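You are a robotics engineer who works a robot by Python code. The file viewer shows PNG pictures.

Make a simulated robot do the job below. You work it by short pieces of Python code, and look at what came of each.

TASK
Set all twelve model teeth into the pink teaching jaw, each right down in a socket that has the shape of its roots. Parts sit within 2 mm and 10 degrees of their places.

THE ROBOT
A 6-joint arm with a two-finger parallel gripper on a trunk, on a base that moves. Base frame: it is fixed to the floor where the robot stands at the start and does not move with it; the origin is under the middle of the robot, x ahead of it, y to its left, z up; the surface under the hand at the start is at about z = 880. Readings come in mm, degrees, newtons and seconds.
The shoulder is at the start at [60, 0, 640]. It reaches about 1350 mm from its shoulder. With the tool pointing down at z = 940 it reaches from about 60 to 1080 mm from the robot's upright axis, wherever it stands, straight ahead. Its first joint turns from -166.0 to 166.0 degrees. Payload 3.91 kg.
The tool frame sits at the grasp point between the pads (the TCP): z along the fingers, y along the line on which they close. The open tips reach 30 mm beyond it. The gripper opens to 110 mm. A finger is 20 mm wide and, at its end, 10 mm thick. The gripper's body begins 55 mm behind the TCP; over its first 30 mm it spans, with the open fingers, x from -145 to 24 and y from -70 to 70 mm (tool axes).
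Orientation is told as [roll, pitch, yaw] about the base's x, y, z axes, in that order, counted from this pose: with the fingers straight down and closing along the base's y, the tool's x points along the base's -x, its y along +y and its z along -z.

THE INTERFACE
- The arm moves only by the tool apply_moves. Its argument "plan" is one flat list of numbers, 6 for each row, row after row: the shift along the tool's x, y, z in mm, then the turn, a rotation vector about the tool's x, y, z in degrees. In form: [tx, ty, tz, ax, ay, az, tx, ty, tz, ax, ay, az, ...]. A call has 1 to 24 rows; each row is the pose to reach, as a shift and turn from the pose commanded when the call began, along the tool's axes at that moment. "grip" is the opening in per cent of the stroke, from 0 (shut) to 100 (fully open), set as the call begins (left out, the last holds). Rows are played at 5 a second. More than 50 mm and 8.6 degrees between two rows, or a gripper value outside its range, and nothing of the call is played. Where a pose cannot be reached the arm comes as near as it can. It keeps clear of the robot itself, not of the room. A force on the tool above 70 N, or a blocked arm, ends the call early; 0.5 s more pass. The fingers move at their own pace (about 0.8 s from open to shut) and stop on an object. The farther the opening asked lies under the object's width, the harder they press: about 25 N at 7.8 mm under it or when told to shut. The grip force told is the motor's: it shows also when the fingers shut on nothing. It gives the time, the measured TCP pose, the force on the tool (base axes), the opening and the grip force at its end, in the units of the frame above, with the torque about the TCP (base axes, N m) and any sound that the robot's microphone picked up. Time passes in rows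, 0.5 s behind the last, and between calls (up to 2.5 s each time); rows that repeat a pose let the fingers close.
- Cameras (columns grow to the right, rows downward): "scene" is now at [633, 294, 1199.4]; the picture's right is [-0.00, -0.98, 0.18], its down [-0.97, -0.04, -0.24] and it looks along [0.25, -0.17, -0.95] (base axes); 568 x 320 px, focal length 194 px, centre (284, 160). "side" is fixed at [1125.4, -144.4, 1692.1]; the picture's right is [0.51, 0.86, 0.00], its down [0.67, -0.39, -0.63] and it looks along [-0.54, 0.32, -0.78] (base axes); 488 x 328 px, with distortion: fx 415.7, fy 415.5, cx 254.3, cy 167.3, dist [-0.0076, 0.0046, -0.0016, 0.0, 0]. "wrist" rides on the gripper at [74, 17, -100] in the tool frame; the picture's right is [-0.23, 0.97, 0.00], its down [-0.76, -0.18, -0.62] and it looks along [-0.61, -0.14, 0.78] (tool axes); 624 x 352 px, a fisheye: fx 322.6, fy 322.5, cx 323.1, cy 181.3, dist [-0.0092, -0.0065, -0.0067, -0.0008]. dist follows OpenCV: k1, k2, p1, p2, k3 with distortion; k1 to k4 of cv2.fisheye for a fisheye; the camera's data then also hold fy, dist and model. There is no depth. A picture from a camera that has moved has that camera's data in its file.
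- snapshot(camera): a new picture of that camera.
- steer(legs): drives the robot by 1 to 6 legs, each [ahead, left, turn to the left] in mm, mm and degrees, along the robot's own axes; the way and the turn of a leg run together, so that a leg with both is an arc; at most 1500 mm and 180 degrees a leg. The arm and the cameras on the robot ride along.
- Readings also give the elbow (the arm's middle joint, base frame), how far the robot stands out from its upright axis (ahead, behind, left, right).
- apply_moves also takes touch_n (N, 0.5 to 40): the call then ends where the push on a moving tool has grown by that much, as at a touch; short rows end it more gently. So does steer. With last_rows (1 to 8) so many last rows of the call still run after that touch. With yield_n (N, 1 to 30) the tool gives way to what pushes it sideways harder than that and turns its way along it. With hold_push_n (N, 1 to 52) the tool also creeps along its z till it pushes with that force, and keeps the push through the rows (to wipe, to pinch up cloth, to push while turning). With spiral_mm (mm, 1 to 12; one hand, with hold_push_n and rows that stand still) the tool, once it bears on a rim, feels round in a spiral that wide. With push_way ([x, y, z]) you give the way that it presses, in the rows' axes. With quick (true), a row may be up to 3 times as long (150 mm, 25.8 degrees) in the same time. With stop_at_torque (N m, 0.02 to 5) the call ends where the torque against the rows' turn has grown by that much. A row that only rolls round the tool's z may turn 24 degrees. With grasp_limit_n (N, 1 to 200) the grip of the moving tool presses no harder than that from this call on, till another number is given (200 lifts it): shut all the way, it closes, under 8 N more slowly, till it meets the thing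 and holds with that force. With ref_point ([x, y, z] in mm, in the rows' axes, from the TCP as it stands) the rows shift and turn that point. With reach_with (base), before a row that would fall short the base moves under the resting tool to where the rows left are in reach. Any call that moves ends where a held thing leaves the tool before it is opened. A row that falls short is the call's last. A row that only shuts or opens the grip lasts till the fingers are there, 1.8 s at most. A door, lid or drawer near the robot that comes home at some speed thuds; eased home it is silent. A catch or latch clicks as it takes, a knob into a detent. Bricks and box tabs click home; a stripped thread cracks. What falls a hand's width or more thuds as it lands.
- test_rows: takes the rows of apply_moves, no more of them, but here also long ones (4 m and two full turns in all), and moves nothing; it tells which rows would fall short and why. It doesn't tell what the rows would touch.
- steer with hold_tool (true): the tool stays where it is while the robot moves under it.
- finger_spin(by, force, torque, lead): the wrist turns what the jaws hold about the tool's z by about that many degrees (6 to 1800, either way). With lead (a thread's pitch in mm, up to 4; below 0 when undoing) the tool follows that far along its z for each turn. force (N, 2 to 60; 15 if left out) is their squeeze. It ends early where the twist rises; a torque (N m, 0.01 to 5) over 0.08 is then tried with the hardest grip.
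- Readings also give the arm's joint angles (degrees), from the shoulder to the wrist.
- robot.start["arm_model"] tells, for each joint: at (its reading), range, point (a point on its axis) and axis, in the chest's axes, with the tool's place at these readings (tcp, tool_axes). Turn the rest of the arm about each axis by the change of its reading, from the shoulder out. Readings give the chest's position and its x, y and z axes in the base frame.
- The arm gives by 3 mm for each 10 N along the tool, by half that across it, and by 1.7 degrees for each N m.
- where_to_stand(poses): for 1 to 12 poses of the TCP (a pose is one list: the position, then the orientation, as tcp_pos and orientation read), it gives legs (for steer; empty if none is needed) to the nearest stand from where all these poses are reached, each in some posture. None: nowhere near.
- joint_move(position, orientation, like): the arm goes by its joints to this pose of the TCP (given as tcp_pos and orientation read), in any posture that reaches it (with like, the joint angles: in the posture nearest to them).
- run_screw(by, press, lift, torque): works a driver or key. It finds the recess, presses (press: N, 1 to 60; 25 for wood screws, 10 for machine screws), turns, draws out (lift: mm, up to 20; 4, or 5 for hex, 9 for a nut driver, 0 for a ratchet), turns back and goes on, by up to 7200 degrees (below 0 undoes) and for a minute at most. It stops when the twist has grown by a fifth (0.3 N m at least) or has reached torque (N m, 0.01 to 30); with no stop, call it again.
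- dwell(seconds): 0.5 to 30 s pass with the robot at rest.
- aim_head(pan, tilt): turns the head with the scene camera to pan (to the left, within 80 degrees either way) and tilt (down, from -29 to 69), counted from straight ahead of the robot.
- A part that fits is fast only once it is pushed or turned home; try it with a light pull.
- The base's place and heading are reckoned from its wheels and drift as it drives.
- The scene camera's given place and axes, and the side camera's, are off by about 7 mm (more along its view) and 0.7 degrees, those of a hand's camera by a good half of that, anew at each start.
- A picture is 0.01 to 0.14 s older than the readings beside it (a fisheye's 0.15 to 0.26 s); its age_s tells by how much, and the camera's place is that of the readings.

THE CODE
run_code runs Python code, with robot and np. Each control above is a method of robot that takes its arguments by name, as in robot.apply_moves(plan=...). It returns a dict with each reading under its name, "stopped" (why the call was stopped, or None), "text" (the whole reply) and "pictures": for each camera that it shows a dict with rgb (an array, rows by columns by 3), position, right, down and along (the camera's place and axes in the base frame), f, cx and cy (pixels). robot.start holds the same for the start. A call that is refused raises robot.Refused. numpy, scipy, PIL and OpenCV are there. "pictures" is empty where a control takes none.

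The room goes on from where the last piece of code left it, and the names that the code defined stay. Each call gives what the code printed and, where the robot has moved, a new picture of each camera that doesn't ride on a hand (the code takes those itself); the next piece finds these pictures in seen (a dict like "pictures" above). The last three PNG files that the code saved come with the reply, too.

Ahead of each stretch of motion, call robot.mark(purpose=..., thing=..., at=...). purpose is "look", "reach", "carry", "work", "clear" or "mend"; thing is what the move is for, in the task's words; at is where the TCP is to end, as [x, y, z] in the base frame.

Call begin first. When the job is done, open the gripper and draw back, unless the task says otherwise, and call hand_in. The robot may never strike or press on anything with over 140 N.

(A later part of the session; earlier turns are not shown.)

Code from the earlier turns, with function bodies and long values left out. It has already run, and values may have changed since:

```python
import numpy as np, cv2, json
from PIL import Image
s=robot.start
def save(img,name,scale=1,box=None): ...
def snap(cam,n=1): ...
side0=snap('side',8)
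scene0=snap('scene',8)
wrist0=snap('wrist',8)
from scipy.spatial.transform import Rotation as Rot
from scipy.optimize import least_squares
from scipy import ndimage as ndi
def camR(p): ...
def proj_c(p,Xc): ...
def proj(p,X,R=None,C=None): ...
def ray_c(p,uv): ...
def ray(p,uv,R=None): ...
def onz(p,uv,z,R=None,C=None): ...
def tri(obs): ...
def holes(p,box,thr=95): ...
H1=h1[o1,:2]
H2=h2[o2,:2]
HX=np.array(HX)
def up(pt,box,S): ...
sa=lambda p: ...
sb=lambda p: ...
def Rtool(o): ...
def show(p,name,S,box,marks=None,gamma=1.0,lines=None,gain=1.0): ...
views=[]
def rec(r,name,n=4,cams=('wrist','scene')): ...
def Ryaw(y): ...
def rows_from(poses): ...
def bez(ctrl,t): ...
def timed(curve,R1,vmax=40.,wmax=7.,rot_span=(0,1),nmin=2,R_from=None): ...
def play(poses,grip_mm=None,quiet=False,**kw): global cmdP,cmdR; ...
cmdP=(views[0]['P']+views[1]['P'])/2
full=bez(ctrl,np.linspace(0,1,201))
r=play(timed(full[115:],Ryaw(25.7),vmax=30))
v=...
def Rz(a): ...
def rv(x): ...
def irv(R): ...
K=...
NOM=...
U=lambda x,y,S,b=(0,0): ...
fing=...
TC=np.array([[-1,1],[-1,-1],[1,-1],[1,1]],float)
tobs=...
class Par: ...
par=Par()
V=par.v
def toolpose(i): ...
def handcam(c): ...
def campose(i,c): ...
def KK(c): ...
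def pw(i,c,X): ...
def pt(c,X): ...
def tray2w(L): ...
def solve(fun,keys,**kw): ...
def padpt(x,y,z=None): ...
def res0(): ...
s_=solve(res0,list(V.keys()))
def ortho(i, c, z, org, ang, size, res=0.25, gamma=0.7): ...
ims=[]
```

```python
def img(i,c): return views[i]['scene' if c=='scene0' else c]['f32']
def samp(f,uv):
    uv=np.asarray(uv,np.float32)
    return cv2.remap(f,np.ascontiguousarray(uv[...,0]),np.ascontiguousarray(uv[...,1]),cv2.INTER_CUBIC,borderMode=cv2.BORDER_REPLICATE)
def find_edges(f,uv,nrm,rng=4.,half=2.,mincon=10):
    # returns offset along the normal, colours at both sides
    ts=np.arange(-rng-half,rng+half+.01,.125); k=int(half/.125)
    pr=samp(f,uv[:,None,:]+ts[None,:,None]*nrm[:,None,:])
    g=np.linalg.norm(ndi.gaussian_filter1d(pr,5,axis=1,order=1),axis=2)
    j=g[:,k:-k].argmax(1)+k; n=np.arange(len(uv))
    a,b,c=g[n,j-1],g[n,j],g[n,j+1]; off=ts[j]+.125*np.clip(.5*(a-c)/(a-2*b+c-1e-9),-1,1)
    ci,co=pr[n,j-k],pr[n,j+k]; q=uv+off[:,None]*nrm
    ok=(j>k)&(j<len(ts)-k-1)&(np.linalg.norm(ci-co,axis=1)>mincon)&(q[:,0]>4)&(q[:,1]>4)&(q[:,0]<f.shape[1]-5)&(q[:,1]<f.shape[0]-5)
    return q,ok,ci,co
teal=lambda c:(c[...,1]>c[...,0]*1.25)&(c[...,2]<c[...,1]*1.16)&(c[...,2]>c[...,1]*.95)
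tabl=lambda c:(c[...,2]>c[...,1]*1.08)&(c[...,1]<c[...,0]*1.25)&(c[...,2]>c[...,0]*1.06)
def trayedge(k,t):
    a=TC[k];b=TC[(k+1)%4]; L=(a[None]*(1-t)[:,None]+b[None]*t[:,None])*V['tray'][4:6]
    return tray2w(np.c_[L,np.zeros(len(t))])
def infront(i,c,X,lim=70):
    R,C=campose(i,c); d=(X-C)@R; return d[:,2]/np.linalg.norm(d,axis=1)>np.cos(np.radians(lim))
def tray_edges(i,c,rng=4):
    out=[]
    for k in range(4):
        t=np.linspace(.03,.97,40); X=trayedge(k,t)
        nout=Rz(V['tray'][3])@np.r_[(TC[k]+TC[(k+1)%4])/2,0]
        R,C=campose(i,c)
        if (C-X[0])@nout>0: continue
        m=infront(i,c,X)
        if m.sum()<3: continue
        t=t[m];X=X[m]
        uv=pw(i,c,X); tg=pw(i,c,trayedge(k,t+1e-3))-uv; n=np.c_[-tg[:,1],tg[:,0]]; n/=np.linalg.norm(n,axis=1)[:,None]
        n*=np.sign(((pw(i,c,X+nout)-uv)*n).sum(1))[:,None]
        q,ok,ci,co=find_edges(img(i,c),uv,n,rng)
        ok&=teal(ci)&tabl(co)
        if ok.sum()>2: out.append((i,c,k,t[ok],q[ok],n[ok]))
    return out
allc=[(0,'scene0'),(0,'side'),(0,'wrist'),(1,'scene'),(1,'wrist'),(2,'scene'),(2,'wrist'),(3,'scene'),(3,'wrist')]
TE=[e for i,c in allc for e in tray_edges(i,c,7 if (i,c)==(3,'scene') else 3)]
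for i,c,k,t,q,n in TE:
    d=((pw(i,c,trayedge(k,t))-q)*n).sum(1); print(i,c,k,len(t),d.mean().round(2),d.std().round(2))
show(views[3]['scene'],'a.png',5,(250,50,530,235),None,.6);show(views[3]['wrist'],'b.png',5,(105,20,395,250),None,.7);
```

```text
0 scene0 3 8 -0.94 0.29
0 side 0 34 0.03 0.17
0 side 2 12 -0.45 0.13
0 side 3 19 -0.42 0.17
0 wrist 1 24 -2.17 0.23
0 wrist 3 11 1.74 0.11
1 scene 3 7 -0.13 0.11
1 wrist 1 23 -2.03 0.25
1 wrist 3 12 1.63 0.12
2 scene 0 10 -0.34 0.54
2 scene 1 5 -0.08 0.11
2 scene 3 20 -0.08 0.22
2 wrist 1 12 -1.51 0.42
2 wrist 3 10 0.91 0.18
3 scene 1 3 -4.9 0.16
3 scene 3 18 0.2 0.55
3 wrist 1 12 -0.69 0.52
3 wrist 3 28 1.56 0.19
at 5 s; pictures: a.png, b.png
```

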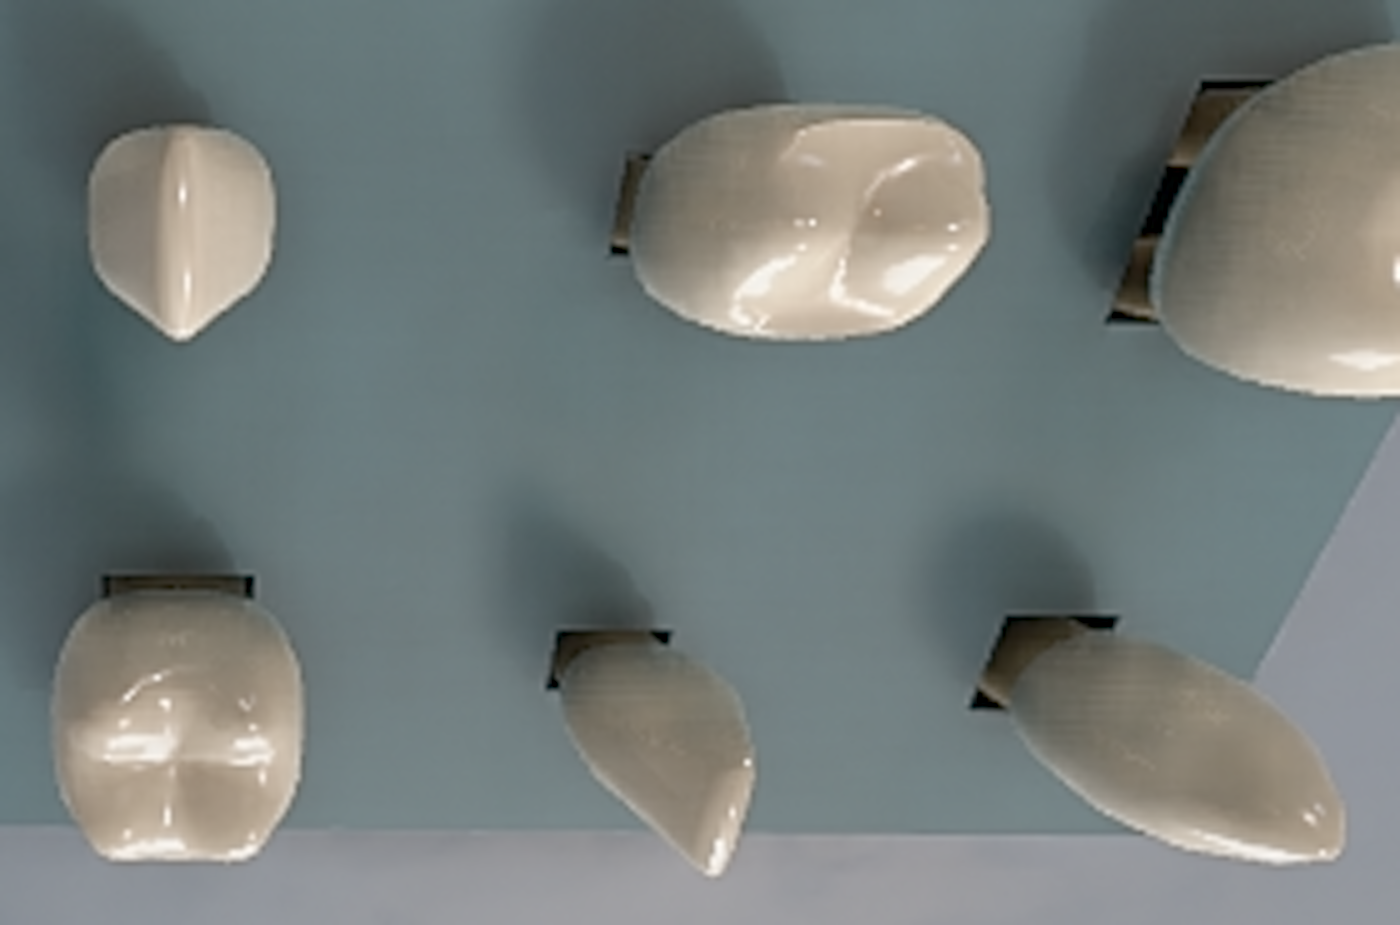

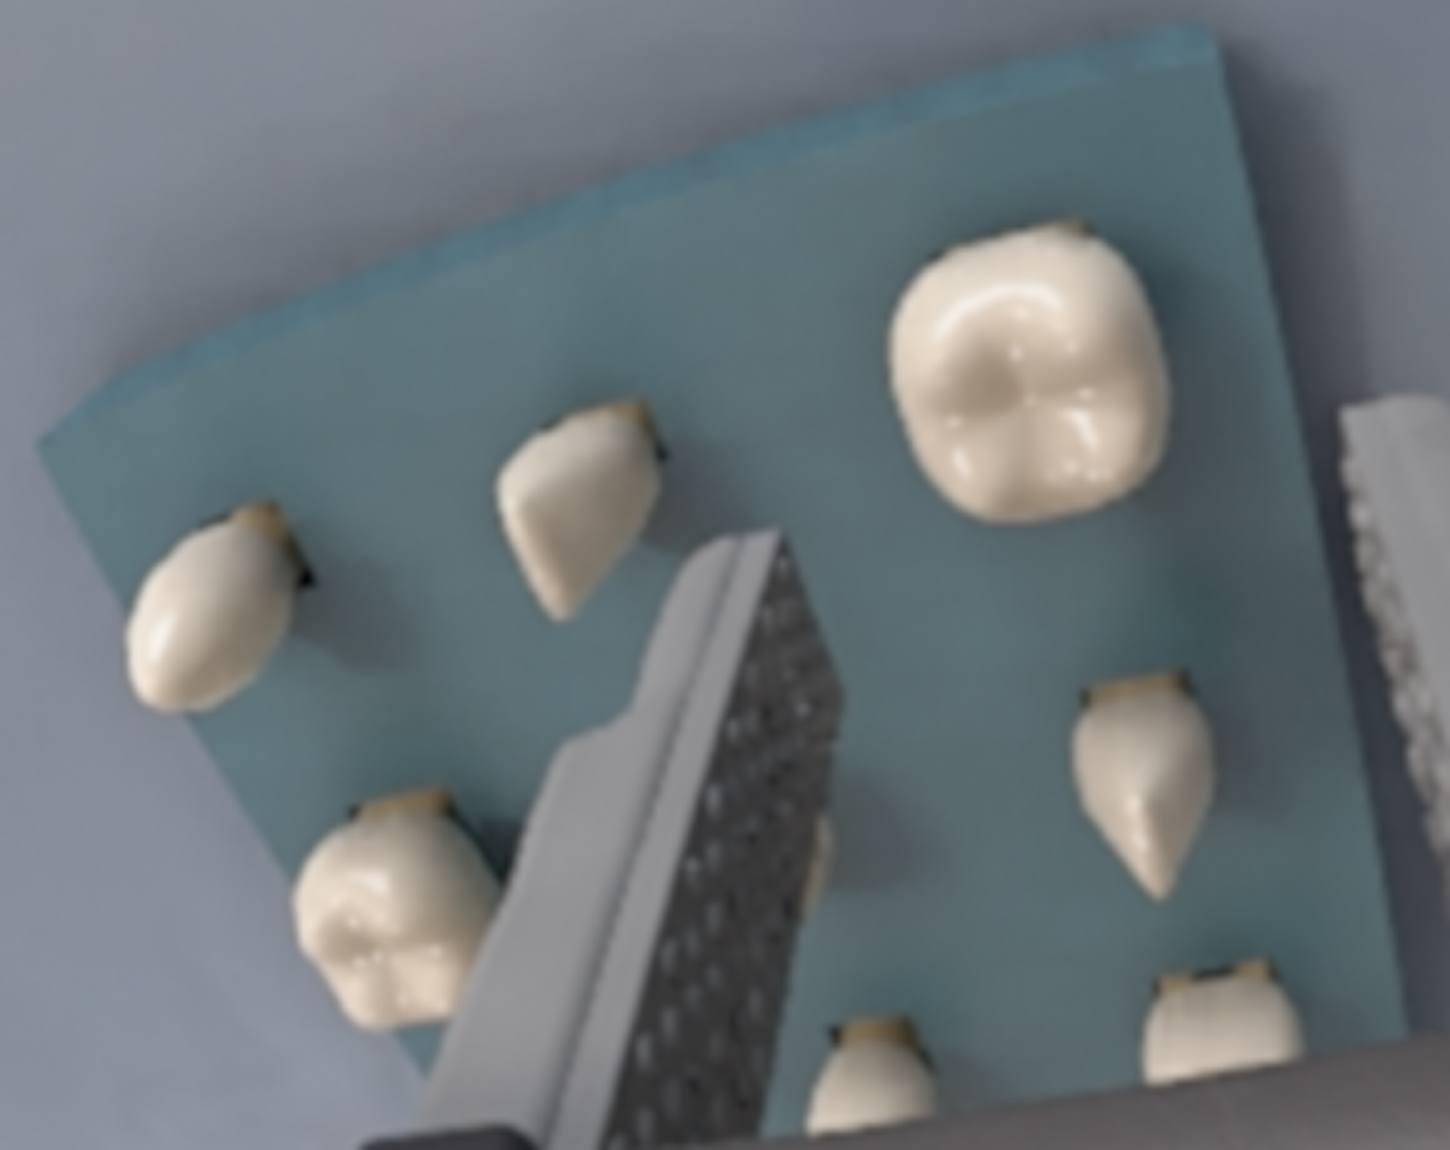

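```python
def tray_edges(i,c,rng=4):
    out=[]
    for k in range(4):
        t=np.linspace(.03,.97,50); X=trayedge(k,t)
        nout=Rz(V['tray'][3])@np.r_[(TC[k]+TC[(k+1)%4])/2,0]
        R,C=campose(i,c)
        if (C-X[0])@nout>0: continue
        m=infront(i,c,X)
        if m.sum()<3: continue
        t=t[m];X=X[m]
        uv=pw(i,c,X); tg=pw(i,c,trayedge(k,t+1e-3))-uv; n=np.c_[-tg[:,1],tg[:,0]]; n/=np.linalg.norm(n,axis=1)[:,None]
        n*=np.sign(((pw(i,c,X+nout)-uv)*n).sum(1))[:,None]
        q,ok,ci,co=find_edges(img(i,c),uv,n,rng,mincon=7)
        gi=ci[:,1]/(ci[:,0]+1); go=co[:,1]/(co[:,0]+1)
        ok&=(gi>1.2)&(gi>go+.08)&(co[:,2]>co[:,0]*1.08)&(co[:,2]>co[:,1]*1.06)
        if ok.sum()>2: out.append((i,c,k,t[ok],q[ok],n[ok]))
    return out
TE=[e for i,c in allc for e in tray_edges(i,c,8 if (i,c)==(3,'scene') else 4)]
LAY={(0,-1):'C',(1,-1):'M',(2,-1):'I',(3,-1):'P',(0,0):'I',(1,0):'P',(2,0):'C',(3,0):'I',(0,1):'M',(1,1):'I',(2,1):'P',(3,1):'P'}
V['hM']=np.array([13,10.]);V['hI']=np.array([4.7,7.7]);V['hC']=np.array([7.6,7.6]);V['hP']=np.array([5.5,9.7]);V['pitch']=np.array([60.])
def cell(a,b): p=V['pitch'][0]; return np.array([(a-1.5)*p,b*p,0])
S_=lambda x,y:U(x,y,5,(250,50)); W_=lambda x,y:U(x,y,5,(105,20))
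hc=[(3,'scene',(0,1),(1,1),S_(102,576)),(3,'scene',(0,1),(1,-1),S_(256,576)),
(3,'scene',(0,0),(1,1),S_(557,631)),(3,'scene',(0,0),(1,-1),S_(673,631)),(3,'scene',(0,0),(-1,1),S_(544,689)),
(3,'scene',(0,-1),(1,1),S_(1008,615)),(3,'scene',(0,-1),(1,-1),S_(1122,616)),(3,'scene',(0,-1),(-1,1),S_(969,709)),
(3,'scene',(1,0),(1,1),S_(628,154)),(3,'scene',(1,0),(-1,1),S_(609,255)),
(3,'scene',(1,-1),(1,1),S_(1202,80)),(3,'scene',(1,-1),(-1,1),S_(1104,322)),
(3,'wrist',(0,-1),(1,1),W_(316,583)),(3,'wrist',(0,0),(1,1),W_(669,458)),(3,'wrist',(1,1),(-1,-1),W_(1078,688)),(3,'wrist',(1,1),(-1,1),W_(1188,669)),
(3,'wrist',(2,0),(-1,-1),W_(828,1027)),(3,'wrist',(1,-1),(-1,-1),W_(346,808))]
JO=[(0,'scene0',np.arange(18),H1),(0,'side',np.arange(18),H2)]
def HW(): return np.c_[V['H'],np.full(18,V['jz'][0])]
def match_holes(i,c,tol=4):
    uv=pw(i,c,HW()); f=img(i,c)
    b=np.r_[np.maximum(uv.min(0)-15,0),np.minimum(uv.max(0)+15,[f.shape[1],f.shape[0]])].astype(int)
    h=holes({'f32':f},b); ids=[];q=[]
    for x in h:
        d=np.linalg.norm(uv-x[:2],axis=1); j=d.argmin()
        if d[j]<tol: ids.append(j);q.append(x[:2]); print(i,c,j,x,uv[j]-x[:2])
    return np.array(ids),np.array(q)
a=match_holes(0,'wrist'); b=match_holes(2,'wrist')
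show(views[2]['wrist'],'a.png',7,(0,45,100,210),pw(2,'wrist',HW()),.7);
```

```text
0 wrist 7 [149.1  192.1   13.53] [ 1.19 -0.36]
0 wrist 1 [205.92 205.72  35.22] [0.14 3.08]
0 wrist 8 [140.07 195.47  13.19] [ 0.94 -0.61]
0 wrist 0 [213.54 215.02  24.19] [ 1.88 -1.02]
2 wrist 6 [  7.39 119.61  23.03] [0.57 0.89]
2 wrist 5 [ 18.24 124.76   6.58] [0.74 0.79]
2 wrist 1 [ 38.69 150.23  28.33] [1.04 0.72]
2 wrist 0 [ 46.24 159.12  29.  ] [1.26 0.75]
2 wrist 16 [  8.21 183.57   9.22] [1.23 0.91]
2 wrist 17 [ 13.35 191.51   8.22] [1.42 0.82]
at 5 s; pictures: a.png
```

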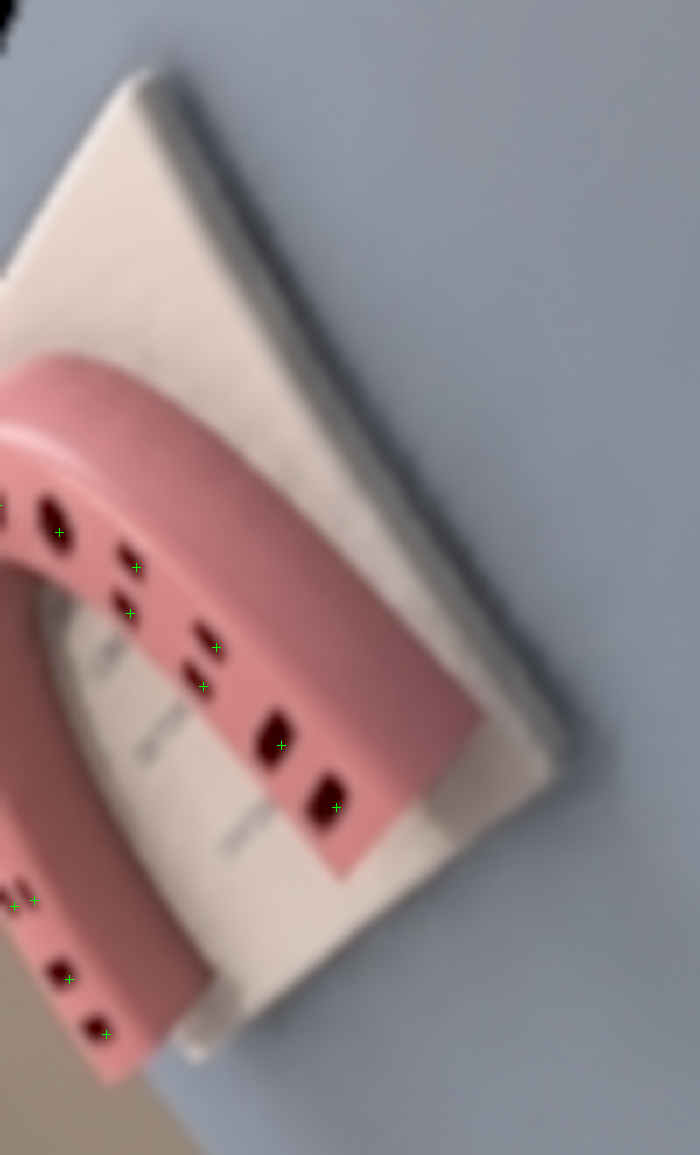

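```python
JO=JO[:2]+[(0,'wrist',a[0][[0,2,3]],a[1][[0,2,3]]),(2,'wrist',b[0],b[1])]
def res1(parts=False):
    r={}
    r['fing']=np.concatenate([(pt(c,padpt(x,y))[0]-uv)/.6 for c,(x,y),uv in fing])
    r['tc']=np.concatenate([(pw(i,c,tray2w(np.r_[TC[k]*V['tray'][4:6],0]))[0]-uv)/.9 for i,c,k,uv in tobs])
    r['hc']=np.concatenate([(pw(i,c,tray2w(cell(*ab)+np.r_[np.array(sg)*V['h'+LAY[ab]],0]))[0]-uv)/(.4 if c=='scene' else .7) for i,c,ab,sg,uv in hc])
    r['te']=np.concatenate([((pw(i,c,trayedge(k,t))-q)*n).sum(1)/(.2*np.sqrt(max(len(t),3)/3)) for i,c,k,t,q,n in TE])
    X=HW()
    r['jo']=np.concatenate([((pw(i,c,X[ids])-q)/.25).ravel() for i,c,ids,q in JO])
    p=[V[k]/[7,7,10,.7,.7,.7] for k in ('scene','scene0','side')]
    p+=[(V['scene']-V['scene0'])/[1,1,1,.15,.15,.15],V['wrist']/[4,4,5,.4,.4,.4],(V['pad']-[9.5,0.3,30])/[1,.7,.4],(V['tray'][4:6]-V['pitch']*[2,1.5])/.2]
    p+=[V['v%d'%i]/[.7,.7,1.,.15,.15,.15] for i in range(len(views))]
    r['prior']=np.concatenate(p)
    return r if parts else np.concatenate(list(r.values()))
s_=solve(res1,list(V.keys()),loss='soft_l1',f_scale=1.5)
print(s_.cost,{k:(len(x),x.std().round(2)) for k,x in res1(True).items()})
for k in V:
    if k!='H': print(k,V[k])
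for i,c,k,t,q,n in TE:
    d=((pw(i,c,trayedge(k,t))-q)*n).sum(1); print(i,c,k,len(t),np.median(d).round(2),d.std().round(2))
print(res1(True)['hc']); print(res1(True)['fing'])
print(tray2w(cell(0,1)),toolpose(3)[1])
```

```text
127.02249958780823 {'fing': (30, np.float64(1.33)), 'tc': (34, np.float64(0.74)), 'hc': (36, np.float64(0.75)), 'te': (399, np.float64(0.71)), 'jo': (90, np.float64(0.25)), 'prior': (59, np.float64(0.55))}
wrist [0.58 2.54 0.91 0.21 0.11 0.22]
scene [ 6.   -6.12  1.88  0.36 -0.43 -0.55]
scene0 [ 6.58 -4.64  1.14  0.29 -0.33 -0.51]
side [-1.19  0.82  0.61 -0.12 -0.24  0.36]
v0 [ 0.38  0.54 -0.15 -0.03 -0.05  0.12]
v1 [0.07 0.09 0.13 0.11 0.02 0.06]
v2 [ 0.18 -0.15  0.18 -0.01  0.01  0.11]
v3 [-0.06 -0.12 -0.72  0.13  0.06 -0.17]
tray [716.15 430.69 901.53  26.07 120.7   90.5 ]
jz [920.81]
pad [ 9.47  0.96 29.91]
hM [13.01 10.01]
hI [4.85 8.01]
hC [7.66 7.54]
hP [5.49 9.77]
pitch [60.42]
0 scene0 3 35 0.04 0.2
0 side 0 33 -0.05 0.18
0 side 2 40 -0.01 0.26
0 side 3 26 -0.02 0.17
0 wrist 1 32 -0.1 0.34
0 wrist 3 12 -0.05 0.14
1 scene 3 10 0.06 0.11
1 wrist 1 31 -0.05 0.1
1 wrist 3 13 -0.15 0.15
2 scene 0 21 -0.01 0.44
2 scene 1 15 0.52 0.17
2 scene 3 25 -0.08 0.14
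2 wrist 1 15 -0.94 0.22
2 wrist 3 12 0.06 0.07
3 scene 0 3 0.09 0.09
3 scene 1 8 -0.25 0.19
3 scene 3 22 -0.03 0.26
3 wrist 1 14 0.84 0.09
3 wrist 3 32 -0.03 0.26
[ 0.67 -0.48 -2.6  -0.12 -0.96 -0.39 -0.78 -0.07  0.    0.45 -0.8  -0.14 -1.93 -0.34 -0.32  0.13 -0.21  0.12  0.22  0.21 -1.6  -0.5  -0.19 -0.52 -0.19  0.44  0.12  0.45
  0.7   1.25  0.3   0.39 -0.77  0.49 -0.82  0.57]
[ 2.66 -1.12  1.48 -1.19 -2.96 -0.02 -3.04 -0.17 -1.07 -0.65 -1.07 -1.98  1.06 -0.28  1.98 -0.39  1.3  -0.56  0.27 -0.72 -2.21 -0.22 -0.44  0.26 -1.39  0.51  0.76  0.52
  0.34  1.4 ]
[[608.2  445.14 901.53]] [605.54 449.88 992.68]
at 5 s; pictures: none, as the robot has not moved
```

```python
import copy
V['k_wrist']=np.zeros(4); V['k_scene']=np.zeros(4); V['k_side']=np.zeros(4)
def KK(c):
    c='scene' if c=='scene0' else c
    k=dict(K[c]); d=V['k_'+c]; k['f']=k['f']*(1+d[0]/100); k['fy']=K[c].get('fy',K[c]['f'])*(1+d[0]/100); k['cx']+=d[1]; k['cy']+=d[2]
    if c=='scene': k['model']='radial'; k['dist']=np.array([d[3]/100,0,0,0,0])
    else: k['dist']=k['dist'].copy(); k['dist'][0]+=d[3]/100
    return k
def res2(parts=False):
    r=res1(True); r['k']=np.concatenate([(V['k_'+c]-[0,-.25,-.25,0])/[1,1.5,1.5,.5] for c in ('wrist','scene','side')])
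    return r if parts else np.concatenate(list(r.values()))
s_=solve(res2,list(V.keys()),loss='soft_l1',f_scale=1.5)
print(s_.cost,{k:(len(x),float(x.std().round(2))) for k,x in res2(True).items()})
for k in V:
    if k!='H': print(k,V[k])
for i,c,k,t,q,n in TE:
    d=((pw(i,c,trayedge(k,t))-q)*n).sum(1); print(i,c,k,len(t),np.median(d).round(2),d.std().round(2))
print(res1(True)['hc']); print(res1(True)['fing'])
print(tray2w(cell(0,1)),toolpose(3)[1])
```

```text
97.95131965201092 {'fing': (30, 1.29), 'tc': (34, 0.77), 'hc': (36, 1.03), 'te': (399, 0.49), 'jo': (90, 0.27), 'prior': (59, 0.56), 'k': (12, 0.68)}
wrist [ 0.89  2.36  0.86  0.25 -0.1   0.12]
scene [ 5.19 -6.99  2.18  0.57 -0.6  -0.49]
scene0 [ 4.55 -7.17  2.43  0.46 -0.45 -0.53]
side [-5.77  1.57 -2.42 -0.07 -0.08  0.36]
v0 [ 0.07  0.43  0.33  0.04 -0.02  0.07]
v1 [-0.11  0.26  0.3   0.08 -0.    0.06]
v2 [ 0.23 -0.55  0.13  0.16  0.04  0.05]
v3 [-0.37 -0.36 -0.49  0.   -0.04 -0.17]
tray [716.04 429.78 902.32  26.07 120.9   90.48]
jz [921.12]
pad [ 9.51  1.09 30.  ]
hM [13.04 10.05]
hI [4.89 7.88]
hC [7.64 7.4 ]
hP [5.54 9.63]
pitch [60.46]
k_wrist [ 0.03 -0.15 -0.47 -0.18]
k_scene [-0.97 -2.65 -2.43  0.38]
k_side [ 0.1  -0.11 -0.06  0.02]
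0 scene0 3 35 -0.04 0.18
0 side 0 33 -0.02 0.2
0 side 2 40 0.01 0.27
0 side 3 26 -0.02 0.16
0 wrist 1 32 -0.06 0.32
0 wrist 3 12 -0.04 0.13
1 scene 3 10 -0.01 0.11
1 wrist 1 31 0.01 0.09
1 wrist 3 13 0.02 0.15
2 scene 0 21 0.01 0.44
2 scene 1 15 0.29 0.21
2 scene 3 25 0.05 0.14
2 wrist 1 15 -0.51 0.15
2 wrist 3 12 -0.09 0.08
3 scene 0 3 0.11 0.19
3 scene 1 8 -0.05 0.14
3 scene 3 22 -0.13 0.15
3 wrist 1 14 0.42 0.08
3 wrist 3 32 0.03 0.21
[-0.1  -0.04 -3.34  0.16 -1.69 -0.62 -2.47 -0.4  -0.83  0.25 -0.89 -0.54 -2.63 -0.83 -0.55 -0.53 -0.07  1.22  0.08  1.48 -0.6  -0.6  -0.27 -0.45 -0.33  0.28 -0.28  0.66
  1.03  1.54  0.2   0.85 -0.45  0.57 -0.7   0.22]
[ 3.27 -1.35  2.14 -1.29 -1.76  0.09 -1.83  0.17 -0.43 -0.51 -0.83 -2.07  1.63 -0.04  2.26 -0.17  1.69 -0.62  0.74 -0.63 -1.   -0.24 -0.29  0.21 -1.57  0.25  1.12  0.52
  0.45  1.28]
[[608.01 444.23 902.32]] [605.23 449.64 992.91]
at 5 s; pictures: none, as the robot has not moved
```

```python
def tray_lines(i,c):
    L=[]
    for k in range(4):
        X=trayedge(k,np.linspace(0,1,30)); X=X[infront(i,c,X)]
        if len(X)>1: u=pw(i,c,X); L.append(np.vstack([u,u[::-1]]))
    for ab,ty in LAY.items():
        X=tray2w(cell(*ab)+np.c_[TC*V['h'+ty],np.zeros(4)])
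        if infront(i,c,X).all(): L.append(pw(i,c,X))
    return L
def fing_lines(c,op):
    L=[]
    for sg in (-1,1):
        y=sg*op/2; zs=np.linspace(-30,V['pad'][2],8)
        X=np.array([padpt(1,y,z) for z in zs]+[padpt(-1,y,z) for z in zs[::-1]]); L.append(pt(c,X))
    return L
mk=lambda i,c:np.vstack([e[4] for e in TE if e[0]==i and e[1]==c])
show(views[3]['scene'],'a.png',4,(170,0,568,300),mk(3,'scene'),.6,tray_lines(3,'scene')+fing_lines('scene',50.1));show(views[3]['wrist'],'b.png',4.5,(105,20,430,260),mk(3,'wrist'),.7,tray_lines(3,'wrist')+fing_lines('wrist',50.1));
show(views[2]['wrist'],'c.png',4.5,(165,20,430,260),mk(2,'wrist'),.7,tray_lines(2,'wrist'));
```

```text
at 5 s; pictures: a.png, b.png, c.png
```

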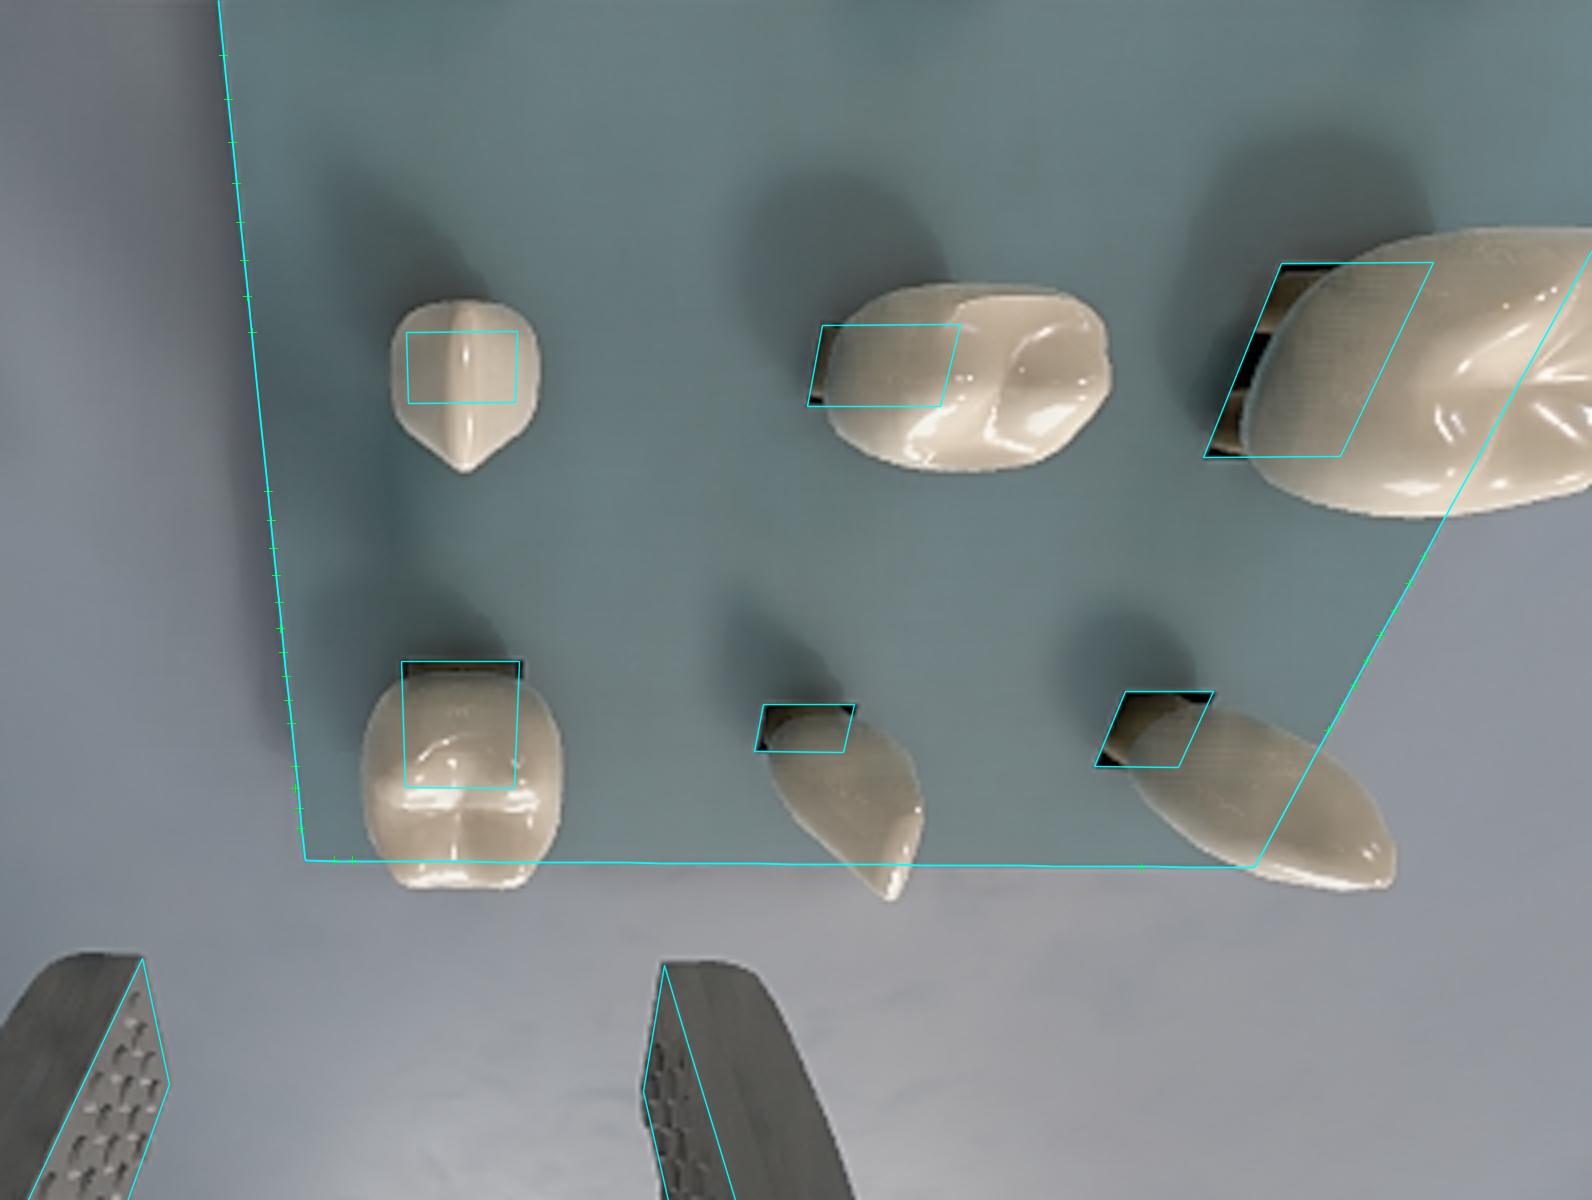

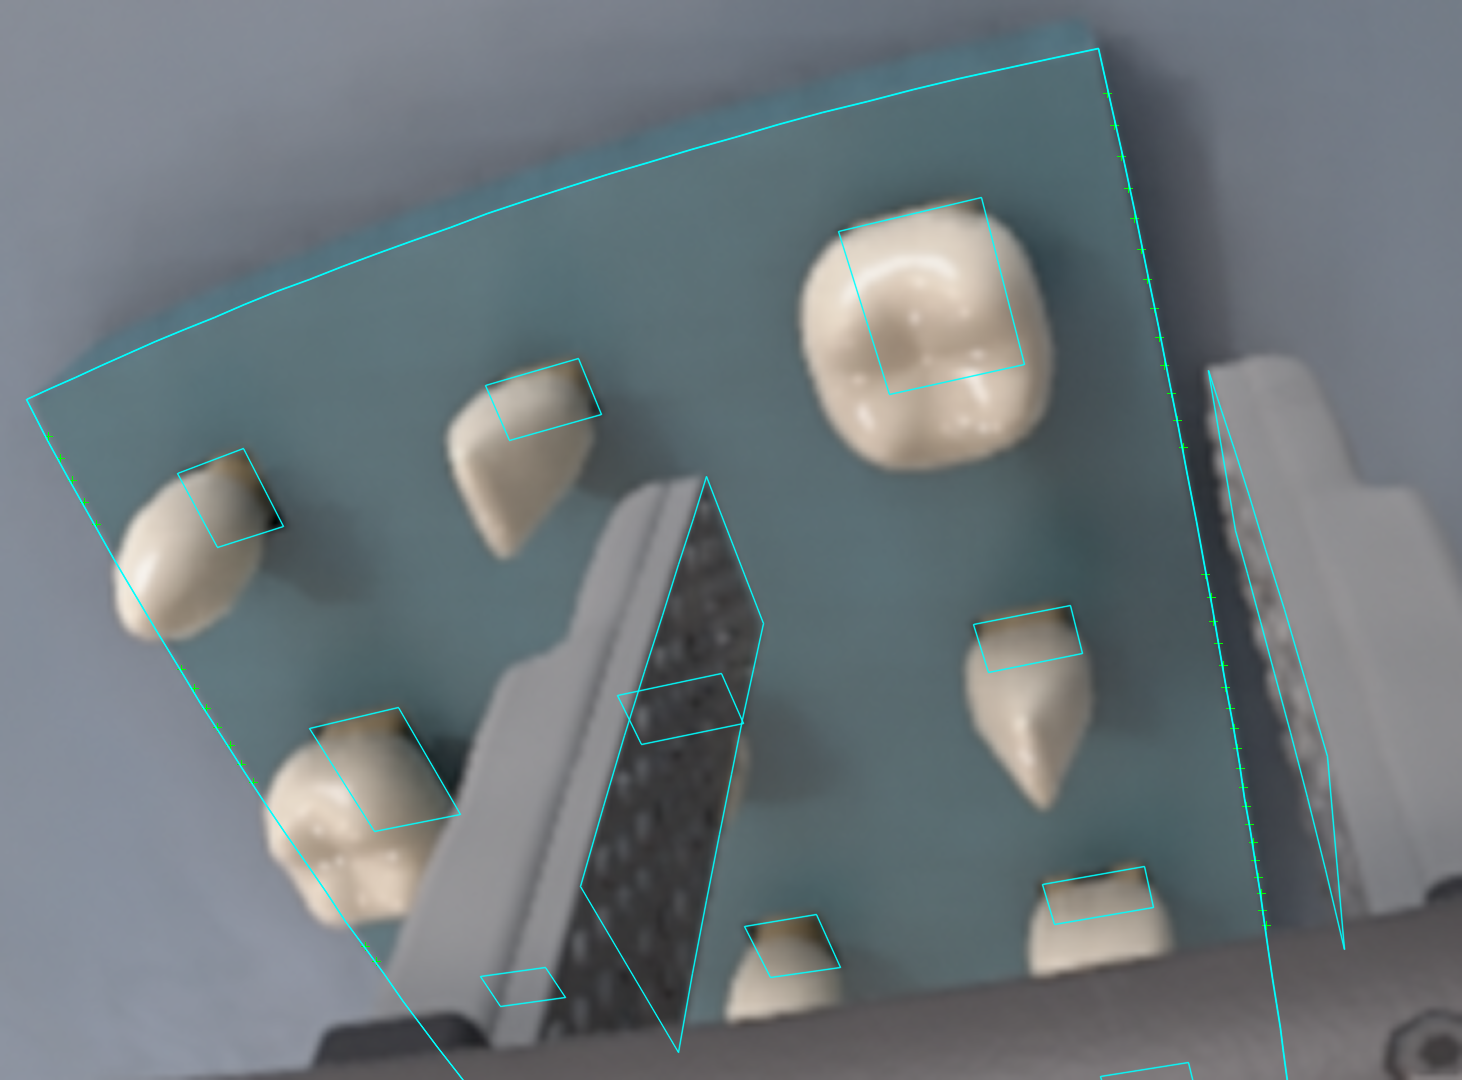

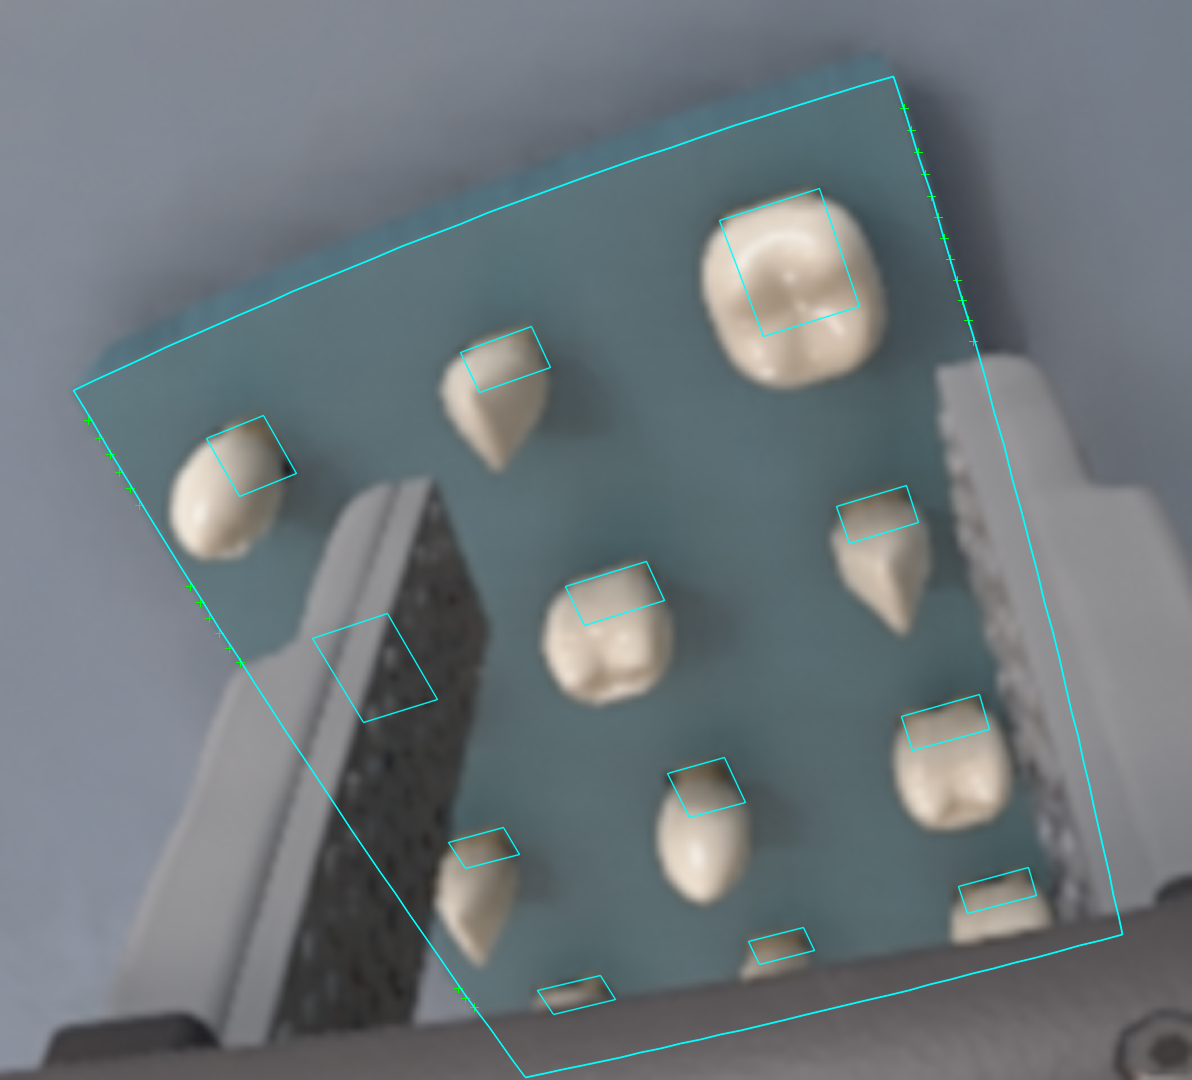

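```python
def toothmask(f):
    return (f[...,0]>f[...,2]*1.12)&(f[...,0]>45)
def clean(TE):
    out=[]
    for i,c,k,t,q,n in TE:
        d=ndi.distance_transform_edt(~toothmask(img(i,c)))
        ok=d[np.round(q[:,1]).astype(int),np.round(q[:,0]).astype(int)]>5
        if (i,c,k)==(2,'wrist',1): ok&=t<.45
        if ok.sum()>2: out.append((i,c,k,t[ok],q[ok],n[ok]))
    return out
TE=clean(TE)
KS=np.array([.3,.4,.4,.2])
def res2(parts=False):
    r=res1(True); r['k']=np.concatenate([(V['k_'+c]-[0,-.25,-.25,0])/KS for c in ('wrist','scene','side')])
    return r if parts else np.concatenate(list(r.values()))
s_=solve(res2,list(V.keys()),loss='soft_l1',f_scale=1.5)
print(s_.cost,{k:(len(x),float(x.std().round(2))) for k,x in res2(True).items()})
for k in V:
    if k!='H': print(k,V[k])
print(res1(True)['hc']); print(res1(True)['fing'])
print(tray2w(cell(0,1)),toolpose(3)[1])
g=np.mgrid[-20:20.01:.5,-20:20.01:.5,0:42.01:.5]; G=g.reshape(3,-1).T
ims=[]
for ty in 'MPCI':
    cnt=np.zeros(len(G))
    for ab,t_ in LAY.items():
        if t_!=ty: continue
        for i,c in [(0,'scene0'),(0,'side'),(2,'scene'),(3,'scene'),(2,'wrist'),(3,'wrist')]:
            if c=='wrist' and not((i==2 and ab in [(0,-1),(0,0),(0,1),(1,0),(1,1),(2,0),(2,1)]) or (i==3 and ab in [(0,-1),(0,0),(0,1),(1,1)])): continue
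            X=tray2w(G+cell(*ab)); uv=pw(i,c,X); f=img(i,c)
            ins=(uv[:,0]>1)&(uv[:,1]>1)&(uv[:,0]<f.shape[1]-2)&(uv[:,1]<f.shape[0]-2)&infront(i,c,X)
            m=ndi.map_coordinates(f[...,0]/(f[...,2]+1)+(f[...,0]>170),[uv[:,1],uv[:,0]],order=1)>1.05
            cnt+=ins&~m
    hull=(cnt<=0).reshape(g.shape[1:])
    print(ty,'z, xwidth, ywidth:',[(z/2,float(hull[:,:,z].any(1).sum()/2),float(hull[:,:,z].any(0).sum()/2)) for z in range(0,80,6)])
    ims.append(np.vstack([hull.any(1).T[::-1],hull.any(0).T[::-1]]))
Image.fromarray(cv2.resize(np.hstack(ims).astype(np.uint8)*255,None,fx=4,fy=4,interpolation=0)).save('a.png')
```

```text
108.28134662551102 {'fing': (30, 1.24), 'tc': (34, 0.77), 'hc': (36, 0.91), 'te': (379, 0.57), 'jo': (90, 0.23), 'prior': (59, 0.49), 'k': (12, 1.49)}
wrist [ 0.74  2.18  0.63  0.15 -0.05  0.17]
scene [ 5.36 -6.6   1.96  0.46 -0.53 -0.53]
scene0 [ 5.1  -6.1   2.05  0.38 -0.44 -0.53]
side [-3.85  2.79 -1.5  -0.01 -0.18  0.34]
v0 [ 0.08  0.45  0.22  0.04 -0.01  0.09]
v1 [-0.02  0.28  0.26  0.1   0.01  0.08]
v2 [ 0.17 -0.44  0.26  0.09 -0.01  0.05]
v3 [-0.08 -0.31 -0.52  0.01 -0.   -0.15]
tray [716.44 430.03 902.13  26.09 120.84  90.52]
jz [920.74]
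pad [ 9.5   1.09 29.94]
hM [13.01 10.09]
hI [4.88 7.93]
hC [7.64 7.41]
hP [5.51 9.74]
pitch [60.45]
k_wrist [ 0.12 -0.24 -0.35 -0.1 ]
k_scene [-0.65 -1.97 -1.14  0.31]
k_side [ 0.01 -0.24 -0.24  0.01]
[ 0.06 -0.13 -2.88  0.12 -1.51 -0.54 -2.   -0.29 -0.65  0.31 -0.89 -0.39 -2.72 -0.65 -0.58 -0.31 -0.09  0.77  0.1   0.91 -0.71 -0.69 -0.26 -0.61 -0.34  0.34 -0.17  0.65
  0.89  1.44  0.19  0.71 -0.48  0.38 -0.76  0.28]
[ 3.04 -1.23  1.94 -1.25 -1.96  0.04 -2.06  0.03 -0.57 -0.59 -0.88 -2.03  1.34 -0.08  2.01 -0.21  1.52 -0.54  0.57 -0.64 -1.2  -0.23 -0.33  0.19 -1.55  0.31  1.05  0.51
  0.4   1.32]
[[608.43 444.45 902.13]] [605.52 449.69 992.88]
M z, xwidth, ywidth: [(0.0, 26.0, 19.5), (3.0, 28.5, 24.5), (6.0, 30.0, 27.5), (9.0, 31.5, 29.0), (12.0, 33.0, 31.0), (15.0, 33.0, 31.0), (18.0, 34.0, 30.5), (21.0, 32.5, 30.0), (24.0, 29.5, 27.0), (27.0, 25.0, 23.0), (30.0, 21.0, 18.5), (33.0, 16.5, 14.0), (36.0, 12.5, 9.0), (39.0, 7.5, 2.5)]
P z, xwidth, ywidth: [(0.0, 13.0, 19.0), (3.0, 15.0, 19.5), (6.0, 17.5, 21.0), (9.0, 19.0, 23.0), (12.0, 20.5, 25.5), (15.0, 21.0, 26.0), (18.0, 21.0, 26.5), (21.0, 21.0, 26.0), (24.0, 20.0, 24.5), (27.0, 18.5, 22.0), (30.0, 16.0, 18.5), (33.0, 12.0, 13.5), (36.0, 7.5, 7.5), (39.0, 0.5, 0.5)]
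C z, xwidth, ywidth: [(0.0, 13.5, 14.5), (3.0, 14.0, 15.5), (6.0, 16.0, 16.5), (9.0, 17.5, 18.0), (12.0, 18.5, 20.0), (15.0, 20.0, 20.5), (18.0, 20.0, 21.5), (21.0, 20.5, 21.0), (24.0, 19.5, 20.0), (27.0, 18.0, 17.5), (30.0, 14.5, 14.5), (33.0, 11.5, 10.0), (36.0, 6.0, 5.5), (39.0, 0.0, 0.0)]
I z, xwidth, ywidth: [(0.0, 9.5, 14.0), (3.0, 11.0, 16.0), (6.0, 13.0, 17.0), (9.0, 14.0, 18.0), (12.0, 15.0, 18.0), (15.0, 16.0, 17.5), (18.0, 16.5, 16.5), (21.0, 17.0, 14.5), (24.0, 17.0, 12.0), (27.0, 17.5, 9.5), (30.0, 17.0, 7.0), (33.0, 14.0, 3.5), (36.0, 0.0, 0.0), (39.0, 0.0, 0.0)]
at 5 s; pictures: a.png
```

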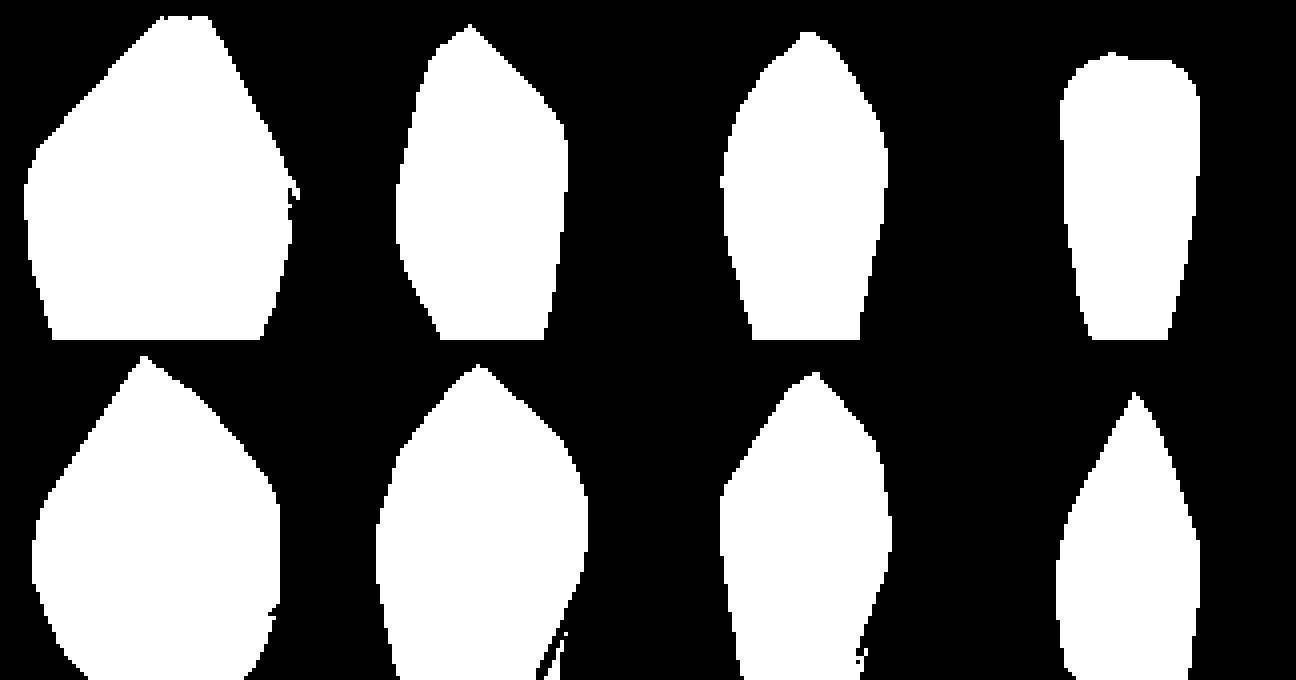

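```python
def line(P1,n=50): return bez([cmdP,P1],np.linspace(0,1,n))
def newview(r,name,n=4):
    v=rec(r,name,n); i=len(views)-1; V['v%d'%i]=np.zeros(6); return i
def both(i,name='a.png',Ls=None,Lw=None,bs=(185,130,365,310),bw=(225,40,425,240),ms=None,mw=None):
    a=show(views[i]['scene'],None,720/(bs[3]-bs[1]),bs,ms,.6,Ls); b=show(views[i]['wrist'],None,720/(bw[3]-bw[1]),bw,mw,.7,Lw)
    Image.fromarray(np.hstack([a[:720],b[:720]])).save(name)
T=np.array([608.0,444.8,939.])
r=play(timed(bez([cmdP,np.r_[T[:2],975],T],np.linspace(0,1,50)),Ryaw(26.1),vmax=20))
i=newview(r,'pre M1',6)
both(i,'a.png',tray_lines(i,'scene'),tray_lines(i,'wrist'))
for nm in ('wrist','scene'): p=views[i][nm]; print(p['position']-views[i]['R']@NOM[nm][1])
```

```text
t 6.6 rows 4 stop None cmd [608.  444.8 939. ] tcp [606.8, 444.8, 942.0] [0.0, -0.2, 26.3] F [-0.5, 0.8, 1.3] T [-0.01, -0.05, -0.01] open 50.1 0.1 {"joints allow a turn about the tool's z of": [160.0, -180.0]}
[609.56 444.38 941.96]
[608.71 444.37 941.27]
at 7 s; pictures: scene, side, a.png
```

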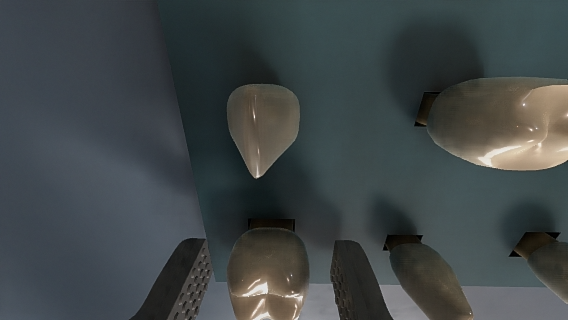

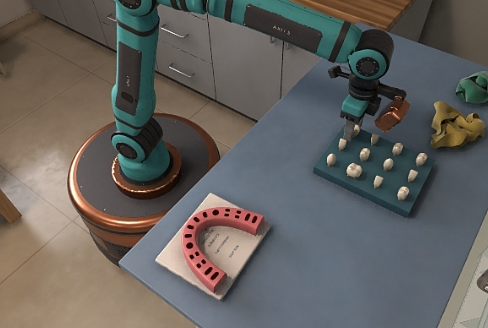

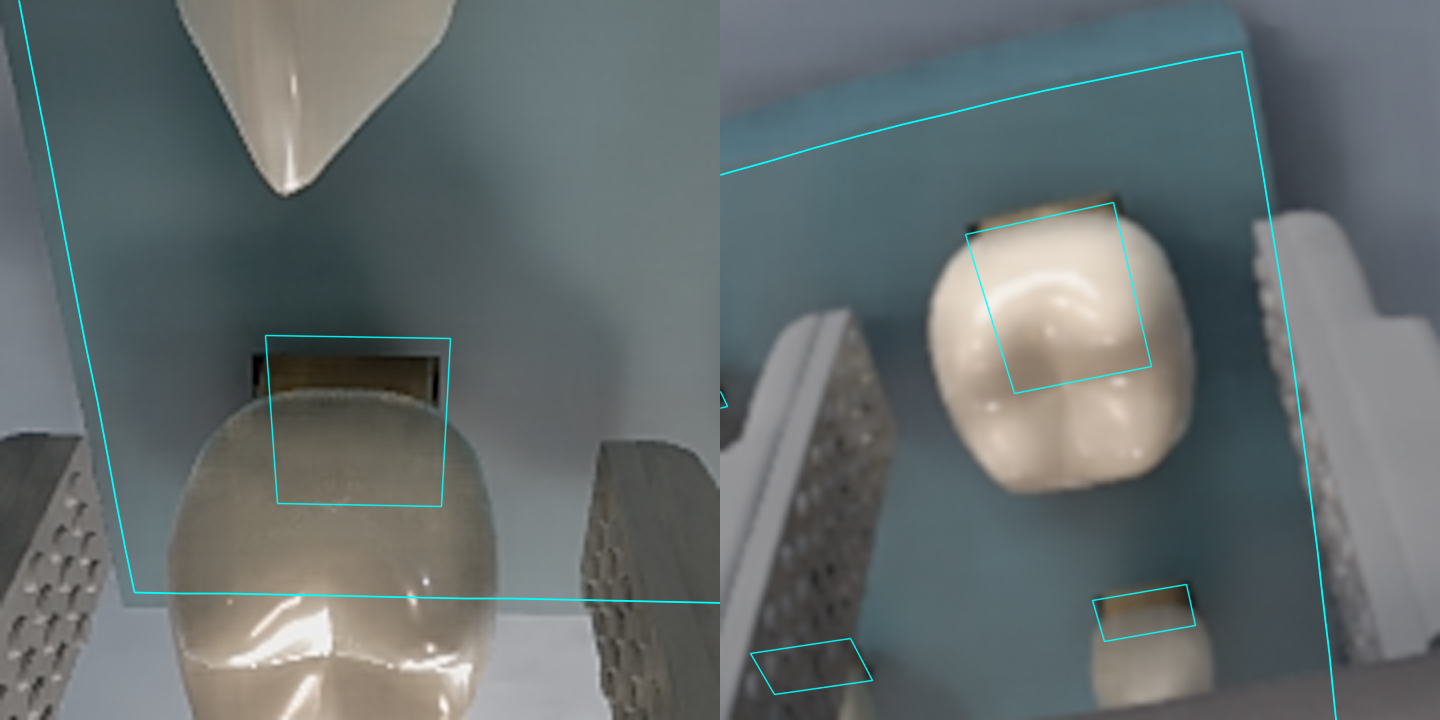

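```python
def avgpose(v):
    Rs=[Rtool(v['o'])]; cams=[c for c in ('wrist','scene') if c in v and not(v['name']=='start' and c=='scene')]
    for c in cams: Rs.append(camR(v[c])@NOM[c][0].T)
    R=Rot.from_matrix(Rs).mean().as_matrix()
    Ps=[np.array(v['r']['tcp_pos']) if 'r' in v else np.array(s['tcp_pos'])]+[v[c]['position']-R@NOM[c][1] for c in cams]
    v['Ps']=np.array(Ps); v['R']=R; v['P']=np.mean(Ps,0)
    return np.array([irv(x@R.T) for x in Rs])
for v in views:
    d=avgpose(v); print(v['name'],v['P'],v['P']-v['cmdP'],(v['Ps']-v['P']).ravel(),d.ravel())
show(views[4]['scene'],'a.png',4,(190,60,568,320),None,.55);show(views[4]['wrist'],'b.png',4,(50,20,430,260),None,.7);
```

```text
start [ 498.76  308.92 1156.71] [-0.34  0.12  0.61] [ 0.34 -0.12 -0.61 -0.34  0.12  0.61] [-0.01  0.02 -0.02  0.01 -0.02  0.02]
aimed [ 499.21  309.21 1156.24] [0.11 0.41 0.14] [ 0.09 -0.31 -0.44 -0.6  -0.09  0.71  0.51  0.4  -0.27] [-0.05  0.05 -0.01  0.02 -0.03  0.02  0.03 -0.02 -0.01]
in1 [ 585.87  424.7  1070.29] [-0.02  0.19  1.44] [-0.27  0.   -0.59  0.23  0.27  0.38  0.04 -0.27  0.21] [ 0.02 -0.02  0.01 -0.    0.02 -0.02 -0.02 -0.    0.01]
in2 [605.28 449.93 993.01] [ 0.28 -0.07  3.01] [ 0.32  0.07  0.39  0.02  0.29  0.02 -0.34 -0.36 -0.41] [ 0.05 -0.01  0.01 -0.05  0.02 -0.03  0.   -0.01  0.01]
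pre M1 [608.34 444.46 941.75] [ 0.34 -0.34  2.75] [-1.54  0.34  0.25  1.22 -0.3   0.18  0.32 -0.04 -0.44] [ 0.06 -0.01  0.08 -0.02 -0.04 -0.06 -0.04  0.05 -0.02]
at 7 s; pictures: a.png, b.png
```

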